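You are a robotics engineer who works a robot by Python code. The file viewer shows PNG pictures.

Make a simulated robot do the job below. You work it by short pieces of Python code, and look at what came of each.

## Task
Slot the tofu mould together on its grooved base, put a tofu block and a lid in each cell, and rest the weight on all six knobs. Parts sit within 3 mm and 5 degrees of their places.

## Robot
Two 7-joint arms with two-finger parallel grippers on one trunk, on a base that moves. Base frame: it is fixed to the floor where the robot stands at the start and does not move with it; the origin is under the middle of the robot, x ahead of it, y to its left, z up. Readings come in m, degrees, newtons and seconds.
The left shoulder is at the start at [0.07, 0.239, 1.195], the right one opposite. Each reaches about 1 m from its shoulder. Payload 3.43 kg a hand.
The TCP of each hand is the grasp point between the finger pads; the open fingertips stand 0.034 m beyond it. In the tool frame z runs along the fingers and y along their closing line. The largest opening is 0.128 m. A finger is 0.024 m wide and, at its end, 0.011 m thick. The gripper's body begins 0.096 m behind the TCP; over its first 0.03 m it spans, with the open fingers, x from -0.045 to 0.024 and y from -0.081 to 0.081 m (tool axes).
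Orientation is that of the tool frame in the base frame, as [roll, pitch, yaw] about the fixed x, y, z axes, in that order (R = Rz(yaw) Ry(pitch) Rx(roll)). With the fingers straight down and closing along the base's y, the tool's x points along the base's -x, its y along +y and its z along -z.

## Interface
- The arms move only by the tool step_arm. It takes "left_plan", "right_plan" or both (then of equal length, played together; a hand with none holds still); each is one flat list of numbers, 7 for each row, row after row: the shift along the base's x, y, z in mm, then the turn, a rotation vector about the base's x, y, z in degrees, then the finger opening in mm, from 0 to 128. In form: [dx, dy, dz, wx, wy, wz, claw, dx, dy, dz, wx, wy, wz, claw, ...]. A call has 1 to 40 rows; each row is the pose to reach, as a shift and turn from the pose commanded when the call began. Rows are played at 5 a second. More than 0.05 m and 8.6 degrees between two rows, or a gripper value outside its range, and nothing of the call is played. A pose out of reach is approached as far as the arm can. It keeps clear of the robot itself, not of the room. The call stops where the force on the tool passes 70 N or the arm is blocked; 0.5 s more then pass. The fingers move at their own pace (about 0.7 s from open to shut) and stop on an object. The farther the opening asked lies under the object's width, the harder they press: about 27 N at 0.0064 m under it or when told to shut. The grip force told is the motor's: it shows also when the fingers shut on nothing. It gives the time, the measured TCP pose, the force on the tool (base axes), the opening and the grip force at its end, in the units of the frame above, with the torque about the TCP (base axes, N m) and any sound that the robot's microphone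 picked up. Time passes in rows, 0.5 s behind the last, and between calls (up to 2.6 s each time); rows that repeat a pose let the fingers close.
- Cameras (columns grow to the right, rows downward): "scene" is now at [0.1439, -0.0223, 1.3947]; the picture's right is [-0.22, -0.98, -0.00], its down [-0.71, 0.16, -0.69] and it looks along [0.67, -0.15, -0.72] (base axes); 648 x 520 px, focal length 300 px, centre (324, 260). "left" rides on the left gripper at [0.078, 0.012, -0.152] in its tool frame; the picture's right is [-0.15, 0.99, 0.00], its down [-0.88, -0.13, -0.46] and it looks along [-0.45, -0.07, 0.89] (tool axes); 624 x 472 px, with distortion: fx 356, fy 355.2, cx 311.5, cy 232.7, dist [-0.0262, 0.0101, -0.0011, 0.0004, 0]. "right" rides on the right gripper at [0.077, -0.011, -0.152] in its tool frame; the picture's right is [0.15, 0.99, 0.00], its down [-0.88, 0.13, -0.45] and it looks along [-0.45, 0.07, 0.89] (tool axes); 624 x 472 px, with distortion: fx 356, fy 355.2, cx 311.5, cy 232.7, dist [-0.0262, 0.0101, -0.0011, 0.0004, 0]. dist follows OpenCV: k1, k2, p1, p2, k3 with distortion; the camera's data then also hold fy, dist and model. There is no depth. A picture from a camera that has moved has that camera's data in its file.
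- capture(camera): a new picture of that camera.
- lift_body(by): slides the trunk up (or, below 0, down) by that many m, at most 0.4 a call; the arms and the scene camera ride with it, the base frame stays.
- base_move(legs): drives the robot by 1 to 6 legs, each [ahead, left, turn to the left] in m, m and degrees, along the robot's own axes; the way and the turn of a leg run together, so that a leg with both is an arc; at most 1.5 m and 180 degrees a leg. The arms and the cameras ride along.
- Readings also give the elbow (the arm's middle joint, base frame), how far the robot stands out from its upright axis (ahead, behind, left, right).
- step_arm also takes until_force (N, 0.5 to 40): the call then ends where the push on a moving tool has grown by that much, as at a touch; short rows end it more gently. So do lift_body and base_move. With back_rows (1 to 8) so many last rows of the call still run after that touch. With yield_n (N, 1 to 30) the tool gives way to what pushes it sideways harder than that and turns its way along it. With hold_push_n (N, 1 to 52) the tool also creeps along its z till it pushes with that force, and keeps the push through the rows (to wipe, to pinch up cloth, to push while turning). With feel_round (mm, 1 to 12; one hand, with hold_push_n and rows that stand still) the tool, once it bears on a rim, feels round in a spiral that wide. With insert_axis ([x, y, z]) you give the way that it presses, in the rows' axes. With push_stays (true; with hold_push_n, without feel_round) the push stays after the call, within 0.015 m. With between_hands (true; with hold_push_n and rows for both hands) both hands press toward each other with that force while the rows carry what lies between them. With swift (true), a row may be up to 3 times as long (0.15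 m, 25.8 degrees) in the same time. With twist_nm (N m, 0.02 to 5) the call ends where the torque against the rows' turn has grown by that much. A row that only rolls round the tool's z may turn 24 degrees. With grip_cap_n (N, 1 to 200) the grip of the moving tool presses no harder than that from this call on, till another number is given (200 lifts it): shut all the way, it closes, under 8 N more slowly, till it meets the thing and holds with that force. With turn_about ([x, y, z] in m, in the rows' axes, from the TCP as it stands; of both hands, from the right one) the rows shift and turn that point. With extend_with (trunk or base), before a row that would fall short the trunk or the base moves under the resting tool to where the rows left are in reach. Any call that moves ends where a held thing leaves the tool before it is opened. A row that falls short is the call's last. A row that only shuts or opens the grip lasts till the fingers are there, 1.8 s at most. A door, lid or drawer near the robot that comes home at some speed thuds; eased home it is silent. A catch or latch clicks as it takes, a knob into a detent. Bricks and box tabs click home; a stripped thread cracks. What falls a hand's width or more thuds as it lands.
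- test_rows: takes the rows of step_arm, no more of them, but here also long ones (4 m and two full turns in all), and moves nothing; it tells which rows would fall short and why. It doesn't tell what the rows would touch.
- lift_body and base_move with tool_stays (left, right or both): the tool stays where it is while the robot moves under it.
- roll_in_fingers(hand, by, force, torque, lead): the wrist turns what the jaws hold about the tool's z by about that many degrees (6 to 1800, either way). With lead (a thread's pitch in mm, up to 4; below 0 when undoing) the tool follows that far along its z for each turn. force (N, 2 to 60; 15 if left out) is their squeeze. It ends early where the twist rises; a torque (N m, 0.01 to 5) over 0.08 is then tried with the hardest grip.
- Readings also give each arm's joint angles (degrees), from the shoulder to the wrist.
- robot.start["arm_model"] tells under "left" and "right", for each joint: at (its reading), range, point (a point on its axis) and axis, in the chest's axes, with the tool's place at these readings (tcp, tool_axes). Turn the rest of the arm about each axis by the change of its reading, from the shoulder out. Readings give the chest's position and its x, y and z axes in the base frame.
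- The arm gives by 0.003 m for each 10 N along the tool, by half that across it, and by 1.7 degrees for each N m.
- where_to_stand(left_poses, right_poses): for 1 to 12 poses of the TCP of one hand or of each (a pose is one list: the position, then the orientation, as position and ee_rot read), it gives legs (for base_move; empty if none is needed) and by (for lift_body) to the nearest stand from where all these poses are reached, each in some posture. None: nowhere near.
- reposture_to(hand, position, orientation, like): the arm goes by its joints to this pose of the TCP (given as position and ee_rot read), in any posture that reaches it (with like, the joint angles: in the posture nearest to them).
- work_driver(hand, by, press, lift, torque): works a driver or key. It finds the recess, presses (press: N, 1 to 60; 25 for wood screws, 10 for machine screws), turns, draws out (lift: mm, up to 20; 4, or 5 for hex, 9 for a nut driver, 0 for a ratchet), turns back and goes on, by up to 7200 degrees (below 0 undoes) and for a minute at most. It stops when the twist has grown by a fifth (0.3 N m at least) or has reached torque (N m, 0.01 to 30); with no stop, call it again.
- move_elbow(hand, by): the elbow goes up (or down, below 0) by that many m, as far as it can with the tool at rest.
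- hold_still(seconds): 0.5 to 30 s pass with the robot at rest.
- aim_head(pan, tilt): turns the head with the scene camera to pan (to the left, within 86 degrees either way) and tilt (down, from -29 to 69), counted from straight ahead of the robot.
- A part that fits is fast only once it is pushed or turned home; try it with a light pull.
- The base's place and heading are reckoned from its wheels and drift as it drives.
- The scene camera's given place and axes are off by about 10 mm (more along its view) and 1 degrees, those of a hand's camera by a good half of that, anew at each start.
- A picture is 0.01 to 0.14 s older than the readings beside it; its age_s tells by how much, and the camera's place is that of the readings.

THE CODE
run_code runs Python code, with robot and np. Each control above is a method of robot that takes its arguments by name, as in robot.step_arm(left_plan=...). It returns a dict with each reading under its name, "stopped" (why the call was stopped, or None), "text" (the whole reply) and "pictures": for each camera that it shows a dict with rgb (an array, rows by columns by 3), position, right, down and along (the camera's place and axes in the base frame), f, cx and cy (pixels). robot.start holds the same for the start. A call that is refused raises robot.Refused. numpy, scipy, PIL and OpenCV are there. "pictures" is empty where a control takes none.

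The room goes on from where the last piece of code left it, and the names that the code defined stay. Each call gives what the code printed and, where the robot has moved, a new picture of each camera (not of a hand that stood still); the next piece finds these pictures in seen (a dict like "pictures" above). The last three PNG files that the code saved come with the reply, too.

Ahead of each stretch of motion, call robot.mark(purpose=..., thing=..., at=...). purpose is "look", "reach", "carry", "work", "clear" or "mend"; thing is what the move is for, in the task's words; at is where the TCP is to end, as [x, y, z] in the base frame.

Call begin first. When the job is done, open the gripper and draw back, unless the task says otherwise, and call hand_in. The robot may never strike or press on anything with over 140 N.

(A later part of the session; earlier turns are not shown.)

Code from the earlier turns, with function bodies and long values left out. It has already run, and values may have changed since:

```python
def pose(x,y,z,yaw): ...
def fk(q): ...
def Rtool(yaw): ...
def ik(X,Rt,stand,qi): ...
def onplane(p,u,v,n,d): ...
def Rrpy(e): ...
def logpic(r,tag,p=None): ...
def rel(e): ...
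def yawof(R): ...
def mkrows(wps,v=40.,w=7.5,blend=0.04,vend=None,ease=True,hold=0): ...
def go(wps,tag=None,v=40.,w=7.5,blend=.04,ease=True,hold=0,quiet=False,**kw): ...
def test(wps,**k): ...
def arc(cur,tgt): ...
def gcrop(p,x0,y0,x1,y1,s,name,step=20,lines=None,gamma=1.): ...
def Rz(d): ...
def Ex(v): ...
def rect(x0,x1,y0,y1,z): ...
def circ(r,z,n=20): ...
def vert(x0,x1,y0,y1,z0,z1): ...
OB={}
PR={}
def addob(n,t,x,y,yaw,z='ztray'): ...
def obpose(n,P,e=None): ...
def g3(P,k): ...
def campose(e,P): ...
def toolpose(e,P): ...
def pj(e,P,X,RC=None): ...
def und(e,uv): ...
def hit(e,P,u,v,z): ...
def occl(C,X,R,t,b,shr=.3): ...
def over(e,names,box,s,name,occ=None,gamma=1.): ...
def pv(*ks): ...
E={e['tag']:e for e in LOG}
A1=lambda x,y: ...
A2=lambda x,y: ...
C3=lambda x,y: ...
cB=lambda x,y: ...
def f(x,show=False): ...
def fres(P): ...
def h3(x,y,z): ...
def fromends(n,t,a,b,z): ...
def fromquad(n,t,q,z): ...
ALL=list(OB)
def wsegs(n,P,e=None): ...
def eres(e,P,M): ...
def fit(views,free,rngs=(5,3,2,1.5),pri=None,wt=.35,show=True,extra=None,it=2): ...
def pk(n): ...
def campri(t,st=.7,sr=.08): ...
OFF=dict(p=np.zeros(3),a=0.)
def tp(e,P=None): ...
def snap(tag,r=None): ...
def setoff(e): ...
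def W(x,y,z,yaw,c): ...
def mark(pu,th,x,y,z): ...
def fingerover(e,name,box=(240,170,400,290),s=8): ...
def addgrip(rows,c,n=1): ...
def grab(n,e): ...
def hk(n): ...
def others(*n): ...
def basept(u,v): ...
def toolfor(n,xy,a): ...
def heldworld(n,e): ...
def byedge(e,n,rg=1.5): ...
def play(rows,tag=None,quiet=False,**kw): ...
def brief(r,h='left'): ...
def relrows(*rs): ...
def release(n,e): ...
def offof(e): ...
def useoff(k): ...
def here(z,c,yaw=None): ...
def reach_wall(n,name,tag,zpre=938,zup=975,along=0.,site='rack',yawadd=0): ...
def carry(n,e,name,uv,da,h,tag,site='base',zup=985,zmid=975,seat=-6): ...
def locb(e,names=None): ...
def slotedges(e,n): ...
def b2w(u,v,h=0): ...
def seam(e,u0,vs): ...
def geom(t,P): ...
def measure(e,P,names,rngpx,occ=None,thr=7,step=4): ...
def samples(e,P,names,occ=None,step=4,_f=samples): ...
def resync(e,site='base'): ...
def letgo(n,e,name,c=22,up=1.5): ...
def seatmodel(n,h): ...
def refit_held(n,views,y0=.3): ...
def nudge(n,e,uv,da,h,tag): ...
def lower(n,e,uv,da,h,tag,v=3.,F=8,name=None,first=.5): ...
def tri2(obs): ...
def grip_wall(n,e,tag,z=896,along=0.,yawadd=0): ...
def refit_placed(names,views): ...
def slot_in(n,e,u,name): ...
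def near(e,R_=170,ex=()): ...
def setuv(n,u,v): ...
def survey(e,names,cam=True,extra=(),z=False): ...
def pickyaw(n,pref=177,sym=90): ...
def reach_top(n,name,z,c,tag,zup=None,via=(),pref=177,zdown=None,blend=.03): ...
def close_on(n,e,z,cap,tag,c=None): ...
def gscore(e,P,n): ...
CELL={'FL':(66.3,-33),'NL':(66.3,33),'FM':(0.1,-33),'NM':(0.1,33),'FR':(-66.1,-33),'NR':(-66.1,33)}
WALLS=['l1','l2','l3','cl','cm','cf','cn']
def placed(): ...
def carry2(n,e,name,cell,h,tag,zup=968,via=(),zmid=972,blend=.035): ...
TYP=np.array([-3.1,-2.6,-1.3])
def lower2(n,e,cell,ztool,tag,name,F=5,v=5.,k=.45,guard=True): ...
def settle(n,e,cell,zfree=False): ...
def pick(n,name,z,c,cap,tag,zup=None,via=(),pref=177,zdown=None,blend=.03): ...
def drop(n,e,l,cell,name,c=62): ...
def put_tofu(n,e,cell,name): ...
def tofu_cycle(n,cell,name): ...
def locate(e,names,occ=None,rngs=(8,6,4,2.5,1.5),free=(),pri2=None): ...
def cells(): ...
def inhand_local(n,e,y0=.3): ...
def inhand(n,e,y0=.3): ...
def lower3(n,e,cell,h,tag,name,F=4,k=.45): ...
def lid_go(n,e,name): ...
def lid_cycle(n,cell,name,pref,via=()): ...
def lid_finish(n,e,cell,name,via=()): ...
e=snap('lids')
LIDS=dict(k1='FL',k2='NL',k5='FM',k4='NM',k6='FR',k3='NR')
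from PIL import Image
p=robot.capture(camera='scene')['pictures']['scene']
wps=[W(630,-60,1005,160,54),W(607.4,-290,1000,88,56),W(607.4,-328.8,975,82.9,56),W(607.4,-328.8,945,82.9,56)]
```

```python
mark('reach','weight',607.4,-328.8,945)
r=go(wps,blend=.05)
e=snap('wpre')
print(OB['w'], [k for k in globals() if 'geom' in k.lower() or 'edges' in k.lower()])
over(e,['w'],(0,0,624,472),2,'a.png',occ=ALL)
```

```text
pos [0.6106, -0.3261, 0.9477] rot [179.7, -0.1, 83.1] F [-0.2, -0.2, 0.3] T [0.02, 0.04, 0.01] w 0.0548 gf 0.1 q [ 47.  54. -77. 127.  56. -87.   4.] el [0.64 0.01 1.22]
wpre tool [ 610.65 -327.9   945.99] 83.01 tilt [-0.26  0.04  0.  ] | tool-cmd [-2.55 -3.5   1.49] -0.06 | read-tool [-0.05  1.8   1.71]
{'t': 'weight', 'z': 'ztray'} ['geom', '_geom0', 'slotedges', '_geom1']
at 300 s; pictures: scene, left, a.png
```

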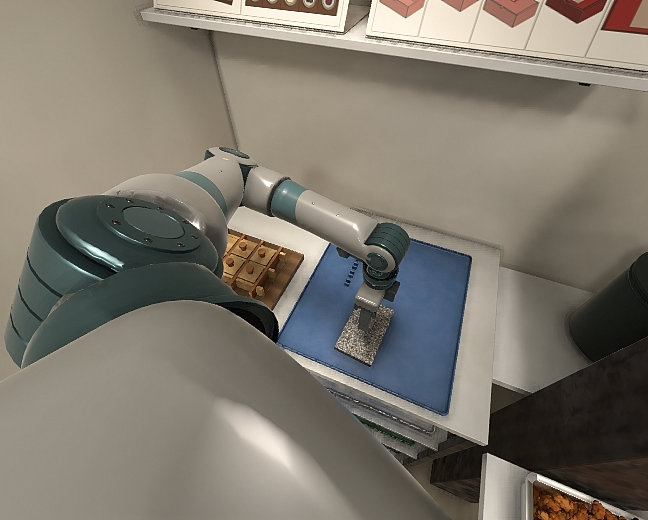

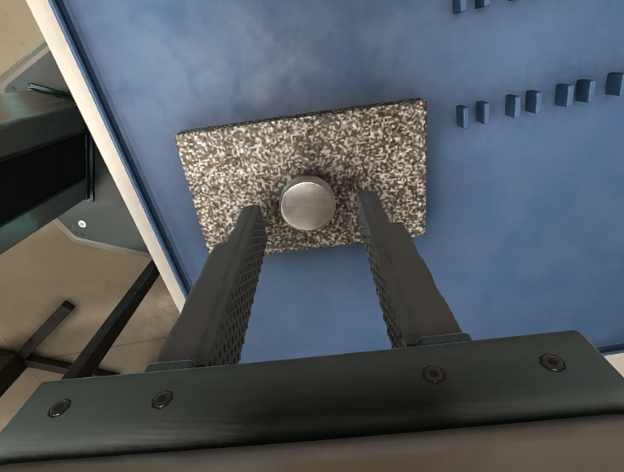

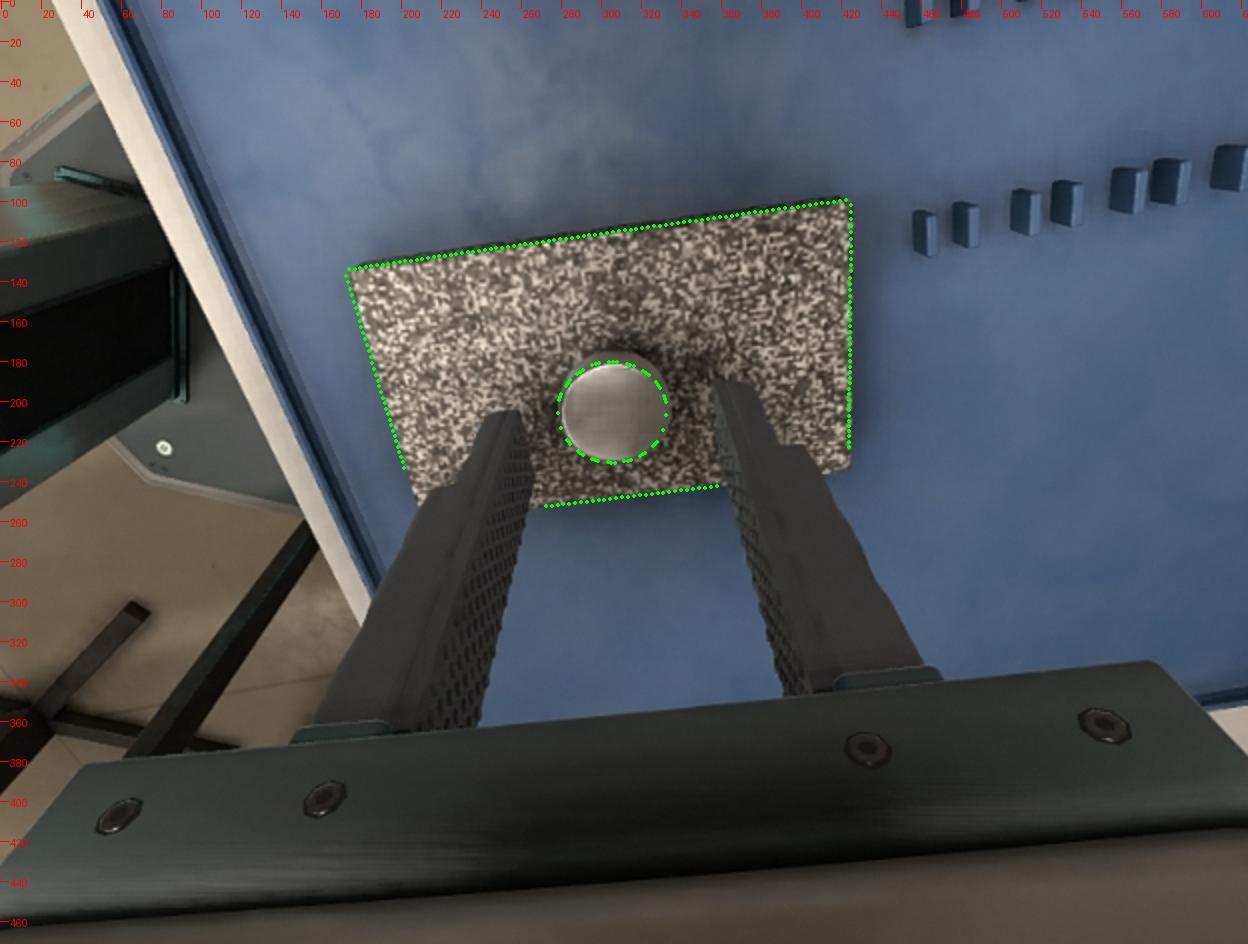

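```python
locate(e,['w'],occ=ALL,rngs=(3,2,1.5))
Rt,tt=toolpose(e,PR);F=Rt@np.diag([1,-1,-1.]);R,t=obpose('w',PR);print('part in tool frame',np.round(F.T@(t-tt),1),offof(e))
over(e,['w'],(160,80,440,270),4,'a.png',occ=ALL)
gcrop(e['p'],250,150,370,260,8,'b.png',gamma=.7)
```

```text
wpre 167 med 0.39; 
wpre refined tool [ 609.87 -327.42  946.19] 82.99 [-0.28  0.02  0.  ] corr [-0.79  0.53  0.17] [-0.02 -0.01 -0.02]
part in tool frame [  -1.7    2.8 -106. ] {'p': array([-3.3348, -3.0233,  1.6875]), 'a': np.float64(-0.0810696501744701)}
at 300 s; pictures: a.png, b.png
```

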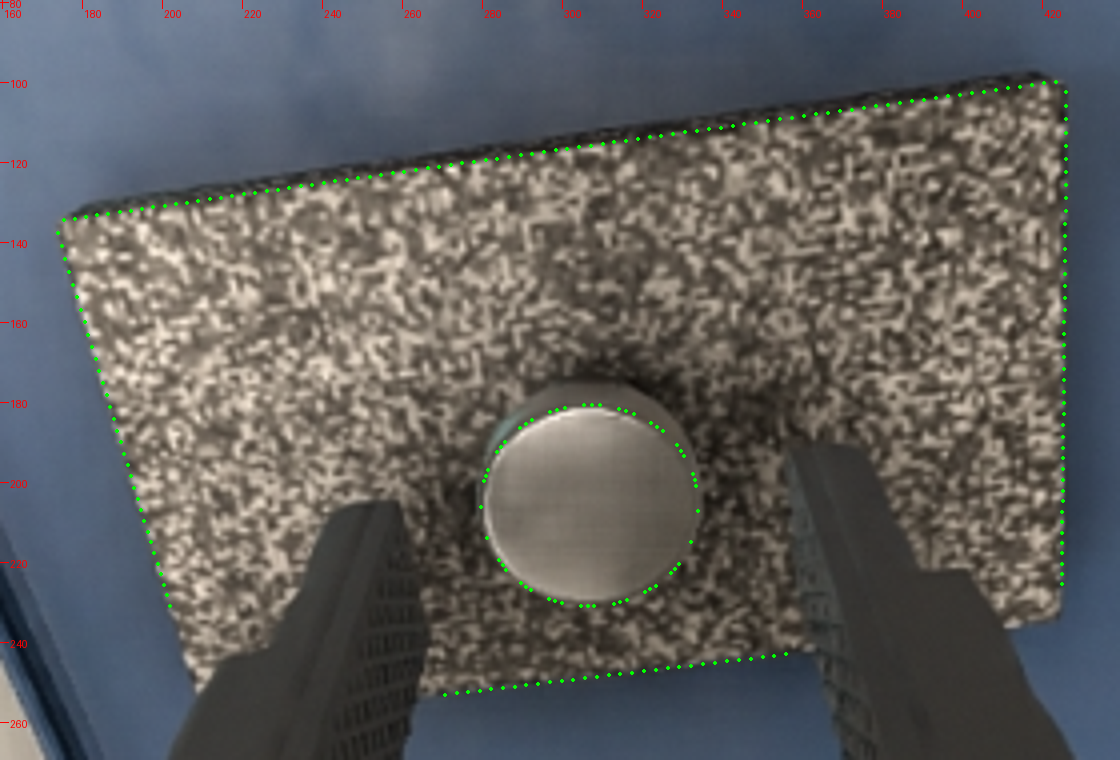

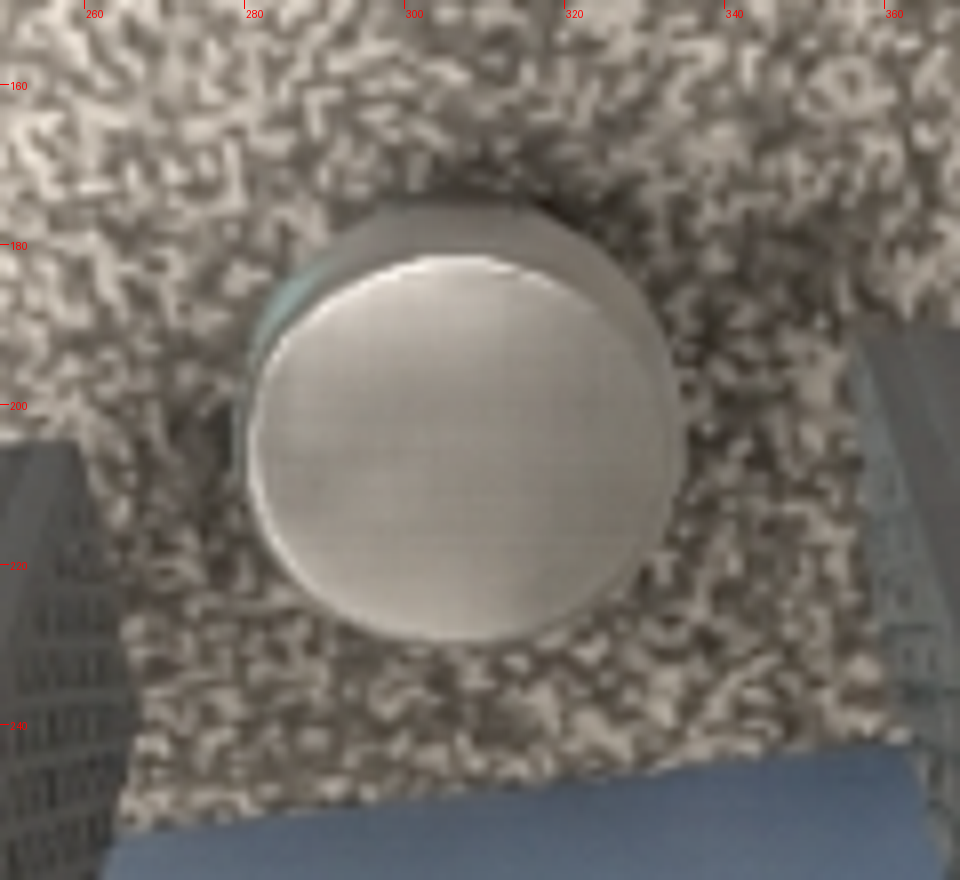

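```python
setoff(e)
OFF['p']=0.6*OFF['p']+0.4*np.array([-4.5,-3.5,0.3])
a=PR['w.a']+90;x,y=np.array([PR['w.x'],PR['w.y']])-Rz(a)[:2,:2]@[0,.3]
mark('reach','weight',x,y,901.5)
rows=mkrows([W(x,y,925,a,54),W(x,y,901.5,a,48)],v=16,blend=.015)
rows=addgrip(rows,0)
r=play(rows,grip_cap_n=200)
e=snap('wgrip');locate(e,['w'],occ=ALL,rngs=(4,3,2,1.5))
Rt,tt=toolpose(e,PR);F=Rt@np.diag([1,-1,-1.]);R,t=obpose('w',PR);print('part in tool frame',np.round(F.T@(t-tt),1),offof(e))
over(e,['w'],(100,60,520,340),3,'a.png',occ=ALL)
```

```text
pos [0.6084, -0.3284, 0.9015] rot [179.9, -0.2, 83.1] F [1.9, 1.0, 0.1] T [-0.03, -0.09, 0.02] w 0.0353 gf 26.9 q [ 43.  52. -79. 122.  52. -83.   3.] el [0.64 0.   1.2 ]
wgrip tool [ 607.67 -328.3   901.48] 82.94 tilt [-0.04  0.08  0.  ] | tool-cmd [-3.82 -2.72  1.11] -0.03 | read-tool [ 0.73 -0.1   0.02]
wgrip 182 med 0.41; 
wgrip refined tool [ 608.07 -328.78  900.89] 82.95 [-0.06  0.08  0.  ] corr [ 0.33 -0.47 -0.59] [-0.01 -0.02  0.01]
part in tool frame [ -0.1   0.7 -60.7] {'p': array([-3.4286, -3.2103,  0.522 ]), 'a': np.float64(-0.02094341933363353)}
at 302 s; pictures: scene, left, a.png
```

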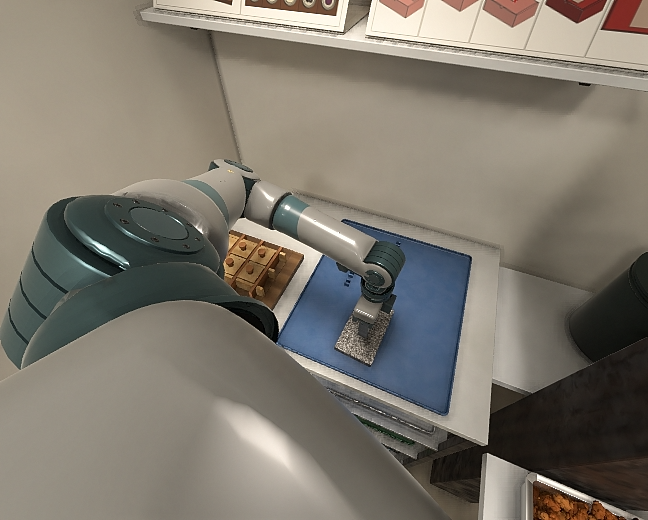

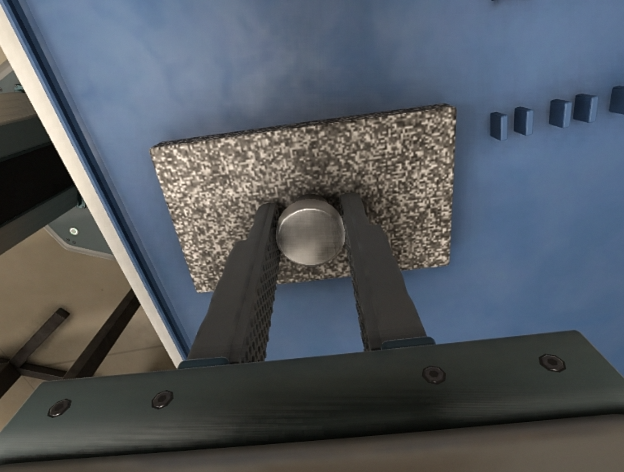

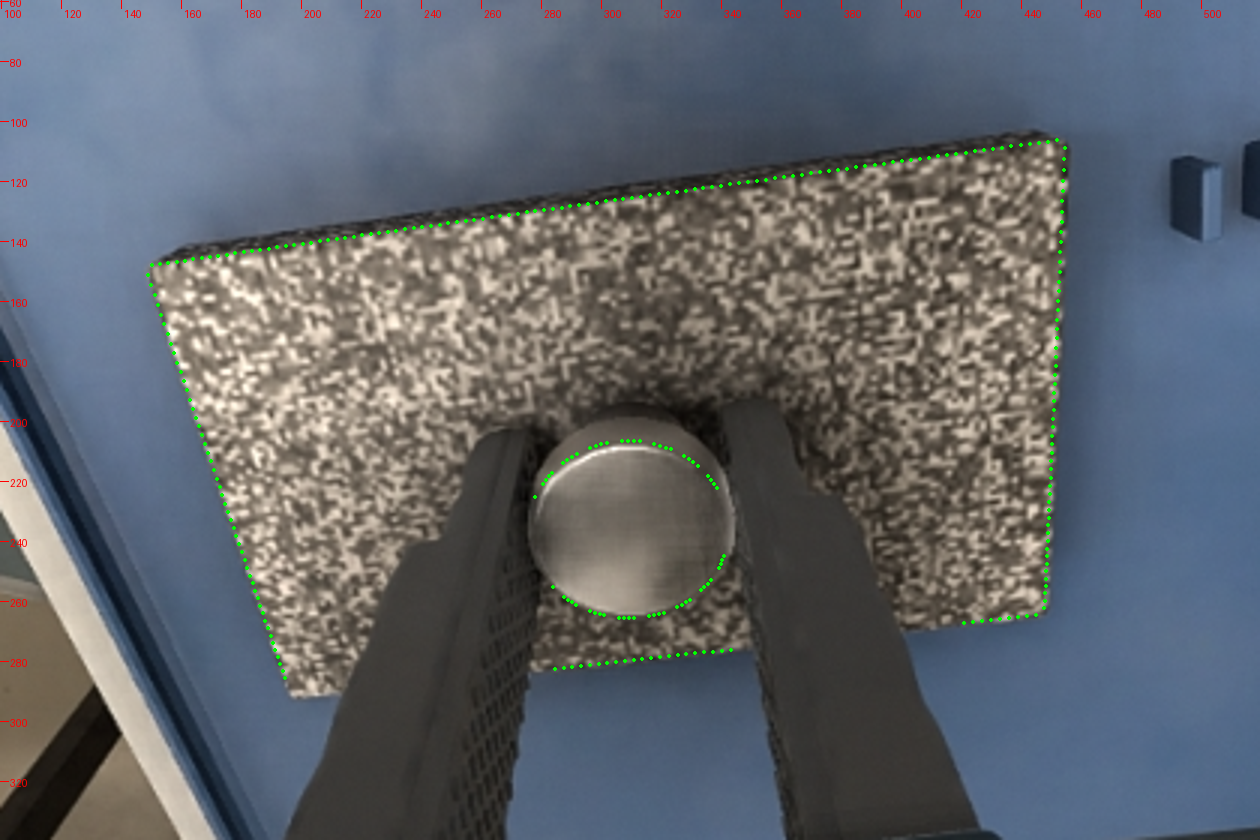

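```python
grab('w',e)
print('cells',CELL, [ (n,np.round(heldworld(n,e)[0],1)) for n in LIDS][:0])
xy=basept(-.3,0);X,Y,A=toolfor('w',xy,PR['base.a']);print(X,Y,A)
h=here(985,0)
OFF.update(p=np.array([-3.8,-2.8,0.]),a=-.2)
wps=[h[:3]+(h[3],0),W(625,-230,1022,108,0),W(X-4,Y-40,1022,A-4,0),W(X,Y,1012,A,0),W(X,Y,995,A,0)]
rows=mkrows(wps,v=30,w=6.5,blend=.04);print(len(rows));t=robot.test_rows(left_plan=[float(round(q,3)) for q in rows.ravel()])['text'];print(t)
if 'every row' in t and len(rows)<=40:
    mark('carry','weight',X,Y,995)
    r=play(rows);e=snap('wover')
    over(e,['w','base']+WALLS,(0,0,624,472),2,'a.png',occ=ALL)
```

```text
held w [ -0.13   0.73 -60.7 ] -90.06 -0.08 0.06
k1 in base frame u,v,h [ 65.13 -32.2   29.34] yaw 89.78 pitch 0.0 roll 0.0
k2 in base frame u,v,h [65.09 32.36 29.25] yaw 89.96 pitch 0.0 roll 0.0
k5 in base frame u,v,h [ -0.8  -33.81  29.64] yaw 90.17 pitch 0.0 roll 0.0
k4 in base frame u,v,h [-0.38 32.7  28.86] yaw 89.98 pitch 0.0 roll 0.0
k6 in base frame u,v,h [-66.22 -33.41  29.82] yaw 90.18 pitch 0.0 roll 0.0
k3 in base frame u,v,h [-66.51  32.1   28.73] yaw 90.01 pitch 0.0 roll 0.0
cells {'FL': (65.33, -33.16), 'NL': (65.33, 32.92), 'FM': (-0.69, -33.16), 'NM': (-0.69, 32.92), 'FR': (-66.67, -33.16), 'NR': (-66.4, 32.9)} []
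673.3219240986019 86.13275380136925 176.97309921434237
21
every row is in reach
pos [0.6748, 0.0878, 0.9938] rot [180.0, -0.1, 176.8] F [-0.7, 0.4, -9.9] T [0.0, 0.0, 0.02] w 0.0353 gf 27.0 q [ 37. 105. -82. 113.  83. -45.  38.] el [0.47 0.22 1.47]
wover tool [674.2   85.77 992.41] 176.76 tilt [-0.09  0.05  0.  ] | tool-cmd [-2.92 -3.16 -2.59] -0.41 | read-tool [0.6  2.03 1.39]
at 307 s; pictures: scene, left, a.png
```

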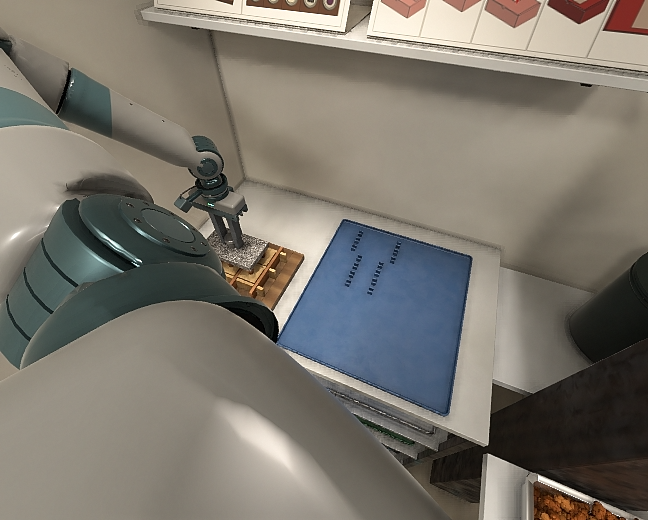

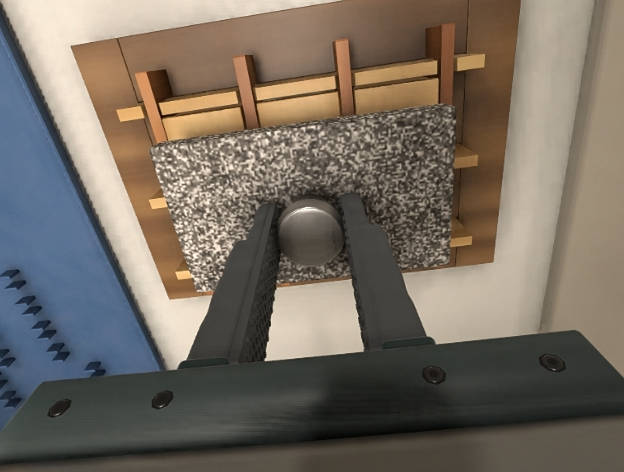

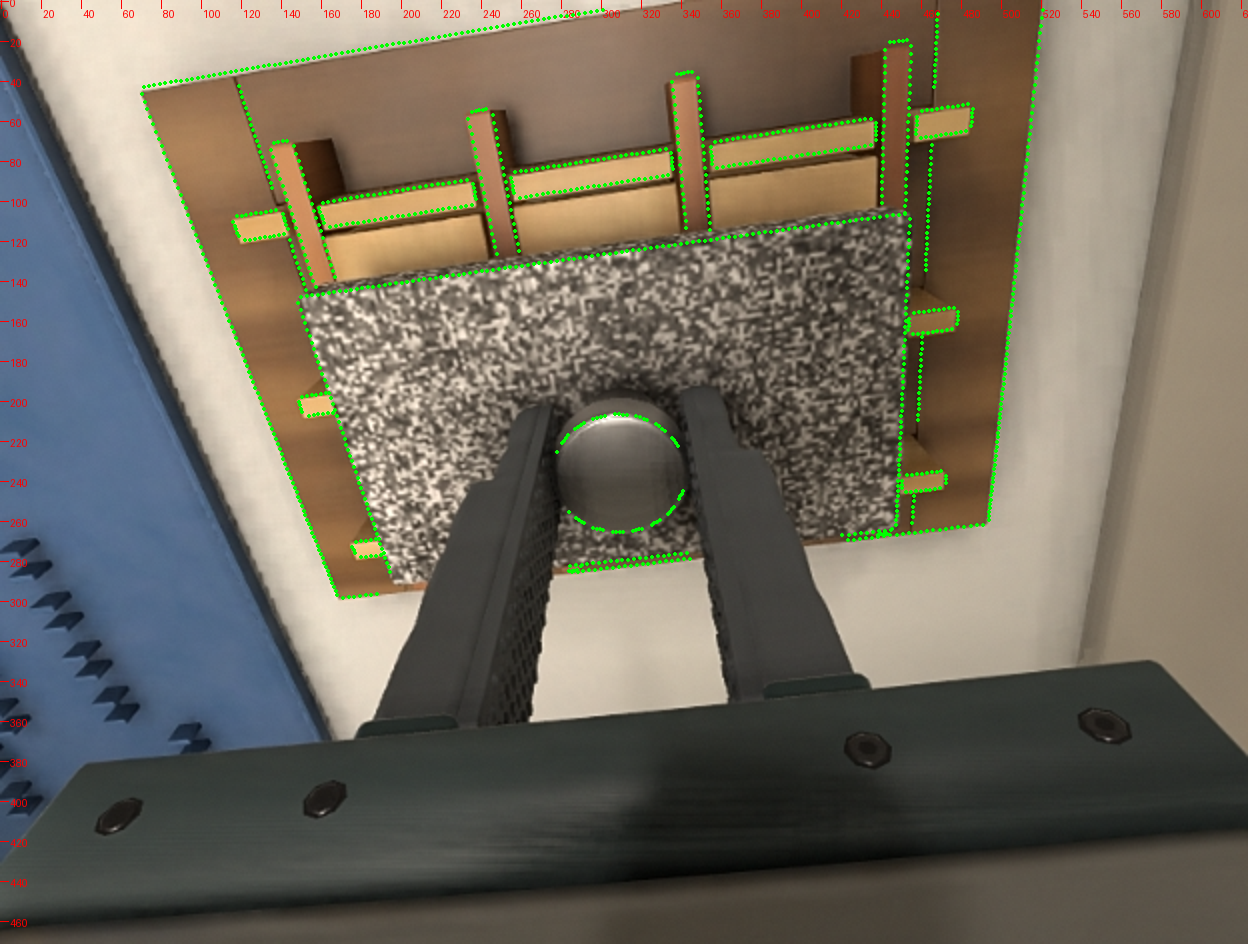

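```python
locb(e,['base']+WALLS)
pr={'w.x':(PR['w.x'],.6),'w.y':(PR['w.y'],.4),'w.z':(PR['w.z'],.6),'w.a':(PR['w.a'],.6),'w.rx':(0,.5),'w.ry':(0,.3)}
fit([(e,['w'],['w'])],list(pr),rngs=(2,1.5),pri=pr);pv(*hk('w'))
heldworld('w',e);print(offof(e))
over(e,['w','base']+WALLS,(100,10,520,310),3,'a.png',occ=ALL)
```

```text
wover 705 med 0.14; 
wover refined tool [673.26  86.42 992.76] 176.75 [-0.03  0.06  0.  ] corr [-0.9   0.81  0.35] [-0.05  0.01 -0.01]
wover 183 med 0.37; 
{'w.x': -0.13, 'w.y': 0.88, 'w.z': -60.59, 'w.a': -90.22, 'w.rx': 0.11, 'w.ry': -0.03}
w in base frame u,v,h [-0.14  0.14 73.21] yaw -0.38 pitch -0.06 roll 0.18
{'p': array([-3.858 , -2.5142, -2.237 ]), 'a': np.float64(-0.42679466454899284)}
at 307 s; pictures: a.png
```

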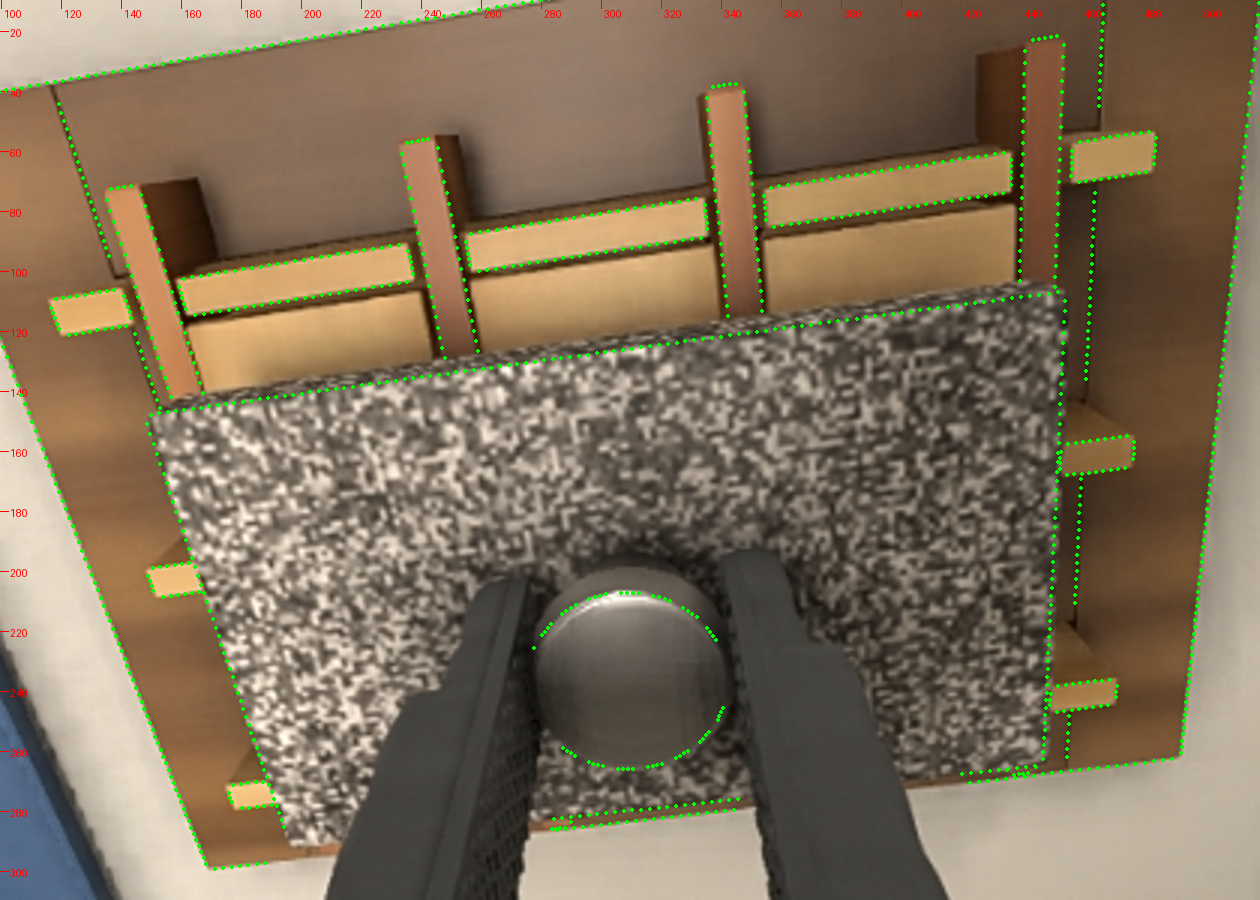

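```python
mark('carry','weight',673.3,86.3,979.7)
rows=relrows(*[(0,0,-d,0) for d in (2,5,8,10.5,12.3,13.7,14.8,15.6,16.0)])
rows[:,5]=np.linspace(.06,.3,len(rows))
r=play(rows,until_force=9.5);print(r['stopped'])
e=snap('win');locb(e,['base']+WALLS)
pr={'w.x':(PR['w.x'],.6),'w.y':(PR['w.y'],.4),'w.z':(PR['w.z'],.6),'w.a':(PR['w.a'],.6),'w.rx':(0,.5),'w.ry':(0,.3)}
fit([(e,['w'],['w'])],list(pr),rngs=(2,1.5),pri=pr);pv(*hk('w'));heldworld('w',e)
```

```text
pos [0.674, 0.0867, 0.9811] rot [179.9, -0.3, 177.3] F [-0.3, -0.7, -9.8] T [0.0, -0.02, 0.01] w 0.0353 gf 27.1 q [ 36. 103. -83. 112.  82. -44.  40.] el [0.48 0.22 1.47]
None
win tool [673.91  85.67 981.8 ] 177.2 tilt [-0.09  0.13  0.  ] | tool-cmd [-3.21 -3.26  2.8 ] -0.28 | read-tool [ 0.09  1.03 -0.7 ]
win 799 med 0.16; 
win refined tool [672.99  85.44 980.47] 177.24 [ 0.    0.14 -0.  ] corr [-0.89 -0.05 -1.34] [-0.09  0.01  0.05]
win 187 med 0.37; 
{'w.x': -0.13, 'w.y': 0.87, 'w.z': -60.48, 'w.a': -90.2, 'w.rx': 0.12, 'w.ry': -0.1}
w in base frame u,v,h [-1.15  0.44 61.02] yaw 0.13 pitch -0.09 roll 0.26
at 309 s; pictures: scene, left
```

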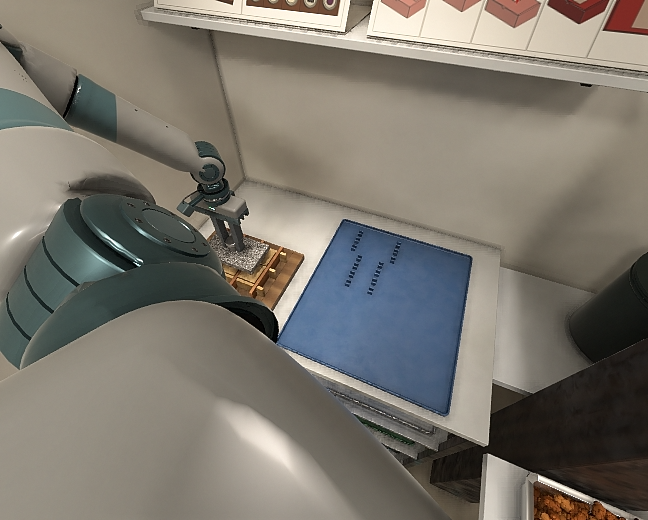

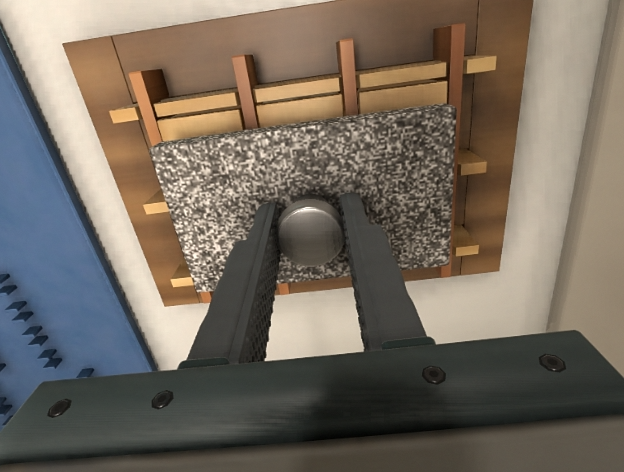

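```python
rows=relrows((.2,.6,-.6,0),(.3,.8,-1.4,0),(.3,.8,-2.1,0),(.3,.8,-2.8,0),(.3,.8,-3.4,0),(.3,.8,-4.0,0),(.3,.8,-4.5,0),(.3,.8,-5.,0))
r=play(rows,until_force=7.5);print(r['stopped'])
e=snap('win2');locb(e,['base']+WALLS)
pr={'w.x':(PR['w.x'],.6),'w.y':(PR['w.y'],.4),'w.z':(PR['w.z'],.6),'w.a':(PR['w.a'],.6),'w.rx':(0,.5),'w.ry':(0,.3)}
fit([(e,['w'],['w'])],list(pr),rngs=(2,1.5),pri=pr);pv(*hk('w'));heldworld('w',e)
```

```text
pos [0.6754, 0.087, 0.9807] rot [179.9, -0.3, 177.3] F [-0.5, 0.5, -7.5] T [0.02, 0.01, 0.03] w 0.0353 gf 26.7 q [ 36. 103. -83. 112.  83. -44.  39.] el [0.48 0.21 1.47]
    ["stopped in row 7 (left hand): the force on the tool changed by as much as was asked; the commanded pose now lies on the row's line, as far along as the tool got"]
stopped in row 7 (left hand): the force on the tool changed by as much as was asked; the commanded pose now lies on the row's line, as far along as the tool got
win2 tool [674.11  85.91 980.81] 177.24 tilt [-0.04  0.13  0.  ] | tool-cmd [-3.31 -3.82  0.11] -0.23 | read-tool [ 1.29  1.09 -0.11]
win2 799 med 0.15; 
win2 refined tool [673.69  86.2  979.17] 177.23 [-0.01  0.13  0.  ] corr [-0.42  0.4  -1.65] [-0.04  0.   -0.01]
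win2 180 med 0.32; 
{'w.x': -0.1, 'w.y': 0.93, 'w.z': -60.29, 'w.a': -90.17, 'w.rx': 0.09, 'w.ry': -0.06}
w in base frame u,v,h [-0.41 -0.2  59.91] yaw 0.15 pitch -0.07 roll 0.23
at 311 s; pictures: scene
```

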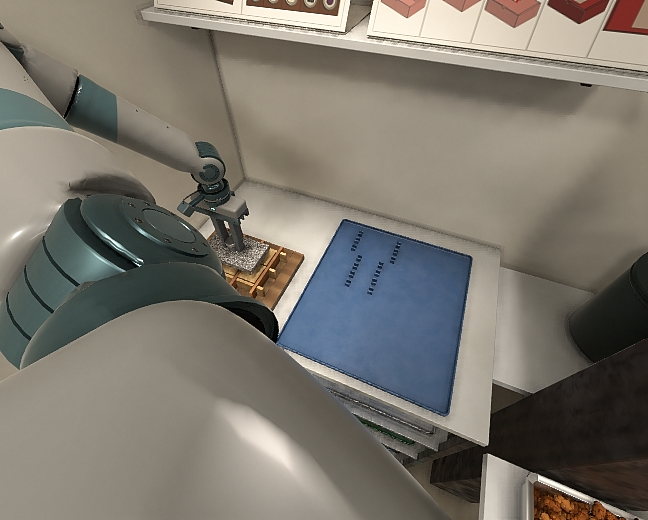

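```python
mark('clear','weight',665,-60,1060)
r=play(relrows((0,0,-1.2,0),(0,0,-2,0),(0,0,-2,38),(0,0,-1.5,54)))
release('w',e)
if r['stopped'] is None and r['left_opening']>.048 if 'left_opening' in r else True:
    pass
print([k for k in r if k.startswith('left')])
```

```text
pos [0.6734, 0.0885, 0.9792] rot [179.9, -0.3, 177.3] F [0.3, 0.6, 0.4] T [0.01, 0.0, 0.02] w 0.0539 gf 0.0 q [ 36. 103. -83. 111.  83. -43.  39.] el [0.48 0.22 1.46]
['left_position', 'left_ee_rot', 'left_contact_force', 'left_torque', 'left_grip_width', 'left_grip_force', 'left_joint angles', 'left_elbow', "left joints allow a turn about the tool's z of"]
at 312 s; pictures: scene, left
```

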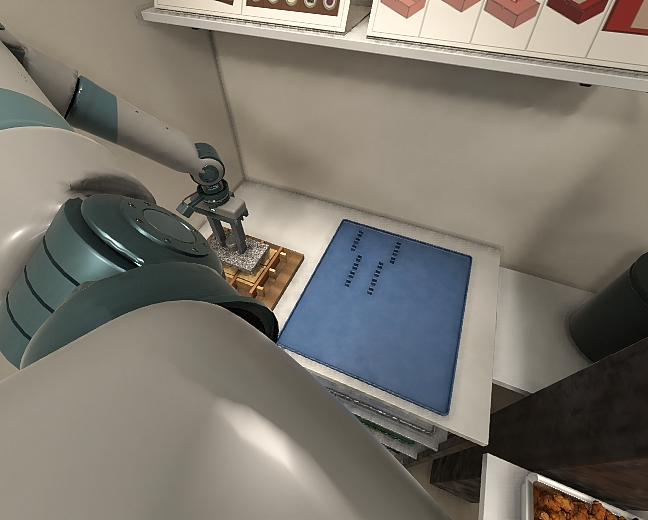

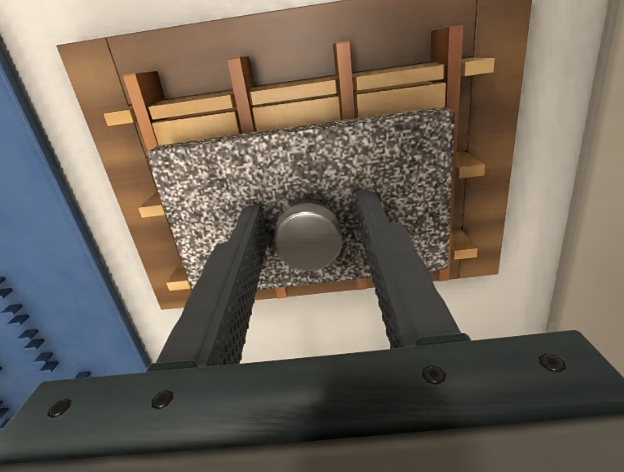

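```python
e=snap('wrel');locb(e,['base']+WALLS)
pr={'w.x':(PR['w.x'],1.5),'w.y':(PR['w.y'],1.5),'w.z':(PR['w.z'],1.5),'w.a':(PR['w.a'],1.),'w.rx':(0,1.),'w.ry':(0,1.)}
fit([(e,['w'],['w'])],list(pr),rngs=(3,2,1.5),pri=pr);l,yw=heldworld('w',e)
over(e,['w','base']+WALLS,(100,10,520,310),3,'a.png',occ=ALL)
if np.hypot(*l[:2])<2 and abs(yw)<2:
    wps=[here(1045,54),W(660,-60,1062,177,54)]
    rows=mkrows(wps,v=30,blend=.018);t=robot.test_rows(left_plan=[float(round(q,3)) for q in rows.ravel()])['text'];print(t,len(rows))
    if 'every row' in t:
        mark('clear','weight',660,-60,1062);play(rows);e=snap('final')
```

```text
wrel tool [674.17  86.27 977.36] 177.18 tilt [-0.02  0.1   0.  ] | tool-cmd [-3.25 -3.46 -1.84] -0.29 | read-tool [-0.77  2.23  1.84]
wrel 789 med 0.16; 
wrel refined tool [672.27  87.89 977.25] 177.24 [-0.01  0.15  0.  ] corr [-1.78  1.55 -0.03] [-0.01  0.05  0.06]
wrel 198 med 0.32; 
w in base frame u,v,h [-0.15 -0.17 60.18] yaw 0.19 pitch -0.39 roll 0.09
every row is in reach 10
pos [0.6631, -0.0589, 1.0606] rot [179.9, -0.3, 177.3] F [0.1, -0.4, -0.6] T [0.02, 0.04, -0.02] w 0.0539 gf 0.1 q [ 38.  98. -65. 130.  78. -66.  63.] el [0.51 0.2  1.44]
final tool [ 662.99  -60.53 1060.36] 177.25 tilt [-0.17  0.15  0.  ] | tool-cmd [-0.81 -3.33 -1.64] 0.05 | read-tool [0.11 1.63 0.24]
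at 315 s; pictures: scene, left, a.png
```

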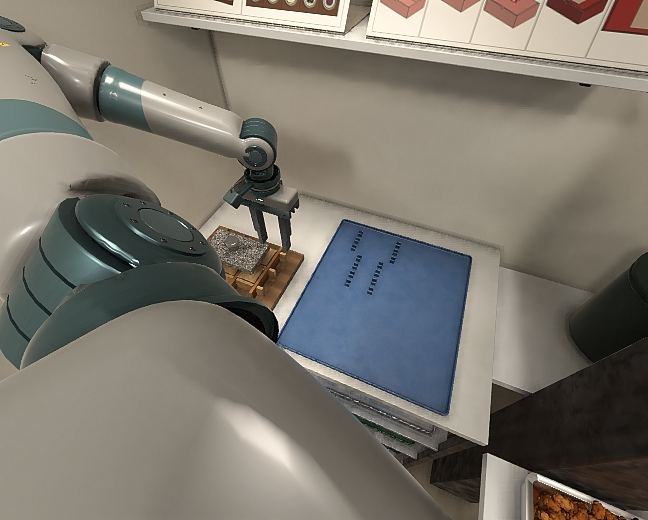

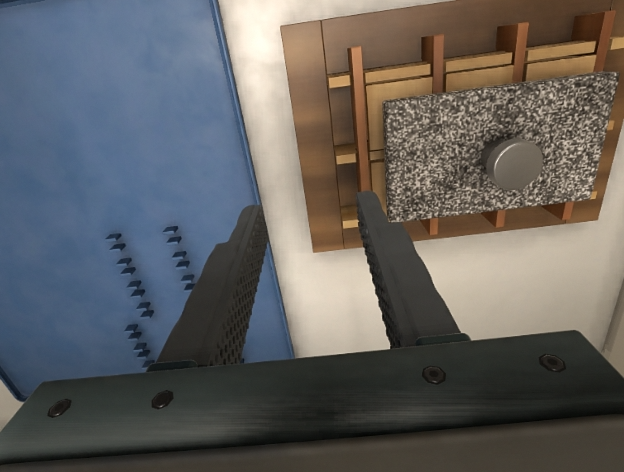

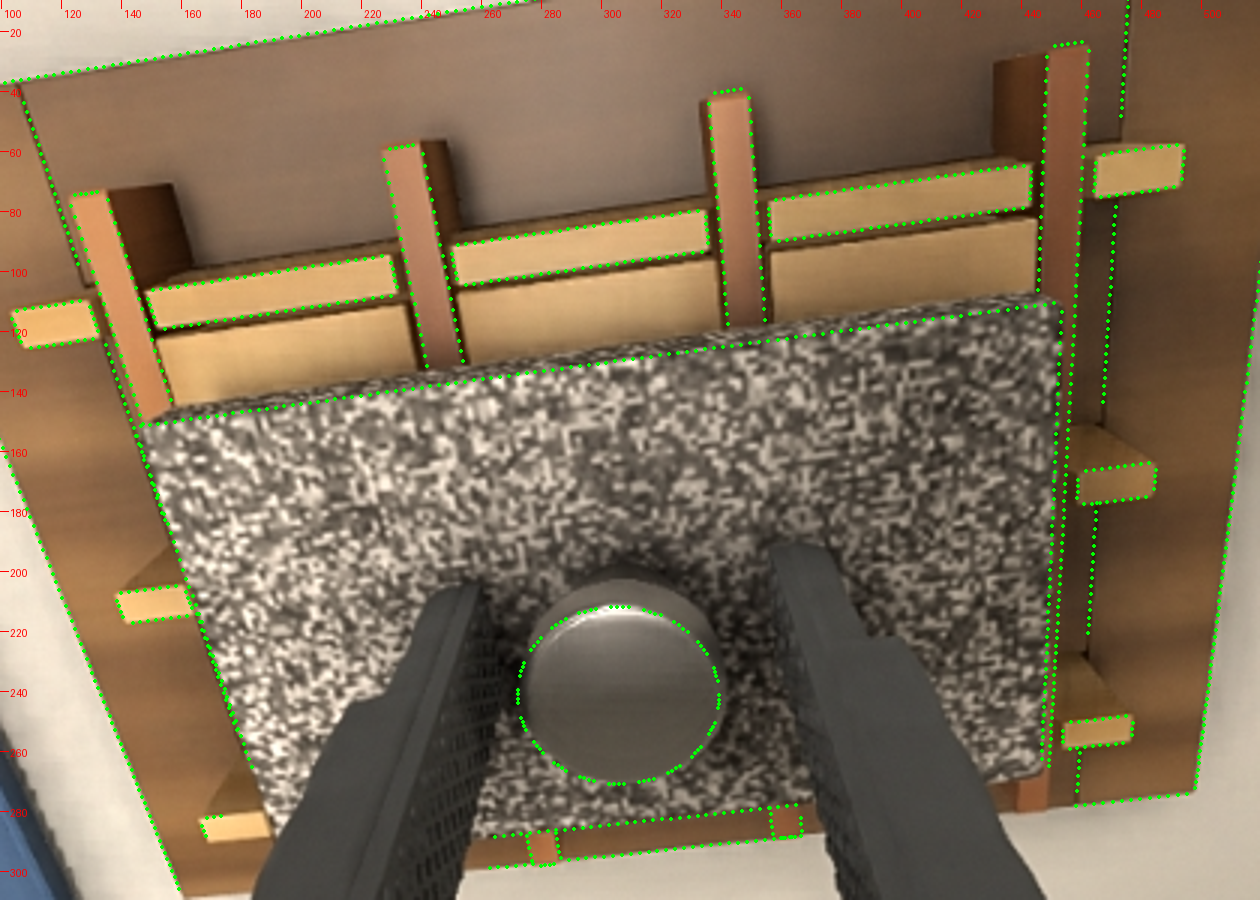

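```python
locb(e,['base']+WALLS)
pr={'w.x':(PR['w.x'],1.5),'w.y':(PR['w.y'],1.5),'w.z':(PR['w.z'],1.),'w.a':(PR['w.a'],1.),'w.rx':(0,1.),'w.ry':(0,1.)}
fit([(e,['w'],['w']),(E['wrel'],['w'],['w'])],list(pr),rngs=(3,2,1.5),pri=pr);heldworld('w',e)
for n in WALLS: heldworld(n,e)
over(e,['w','base']+WALLS+LIDS,(270,0,624,260),3.5,'a.png',occ=ALL)
p=robot.capture(camera='scene')['pictures']['scene'];Image.fromarray(p['rgb'][205:325,185:325]).resize((1120,960),Image.LANCZOS).save('b.png')
```

```text
final 631 med 0.14; 
final refined tool [ 661.38  -61.04 1060.24] 177.25 [-0.2   0.15  0.  ] corr [-1.62 -0.59 -0.12] [ 0.03 -0.   -0.  ]
final 170 med 0.33; wrel 207 med 0.36; 
w in base frame u,v,h [-0.06 -0.06 60.31] yaw 0.23 pitch -0.39 roll 0.15
l1 in base frame u,v,h [-0.75 65.92 -6.55] yaw 0.17 pitch -0.0 roll -0.0
l2 in base frame u,v,h [-0.84 -0.07 -6.44] yaw 0.17 pitch 0.06 roll -0.0
l3 in base frame u,v,h [ -0.79 -66.4   -6.58] yaw 0.09 pitch 0.0 roll 0.0
cl in base frame u,v,h [98.04  0.8   0.33] yaw 89.75 pitch 0.0 roll 0.0
cm in base frame u,v,h [32.41  0.98  0.04] yaw 89.99 pitch 0.0 roll 0.0
cf in base frame u,v,h [-33.66  -0.47  -0.83] yaw 89.91 pitch 0.0 roll 0.0
cn in base frame u,v,h [-99.63  -0.25  -0.07] yaw 89.94 pitch 0.0 roll 0.0
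Traceback (most recent call last):
  File "code104", line 5, in <module>
    over(e,['w','base']+WALLS+LIDS,(270,0,624,260),3.5,'a.png',occ=ALL)
           ~~~~~~~~~~~~~~~~~~^~~~~
TypeError: can only concatenate list (not "dict") to list
at 315 s; pictures: none, as the robot has not moved
```

```python
over(e,['w','base']+WALLS+list(LIDS),(270,0,624,260),4,'a.png',occ=ALL)
p=robot.capture(camera='scene')['pictures']['scene'];Image.fromarray(p['rgb'][205:325,185:325]).resize((1120,960),Image.LANCZOS).save('b.png')
```

```text
at 315 s; pictures: a.png, b.png
```

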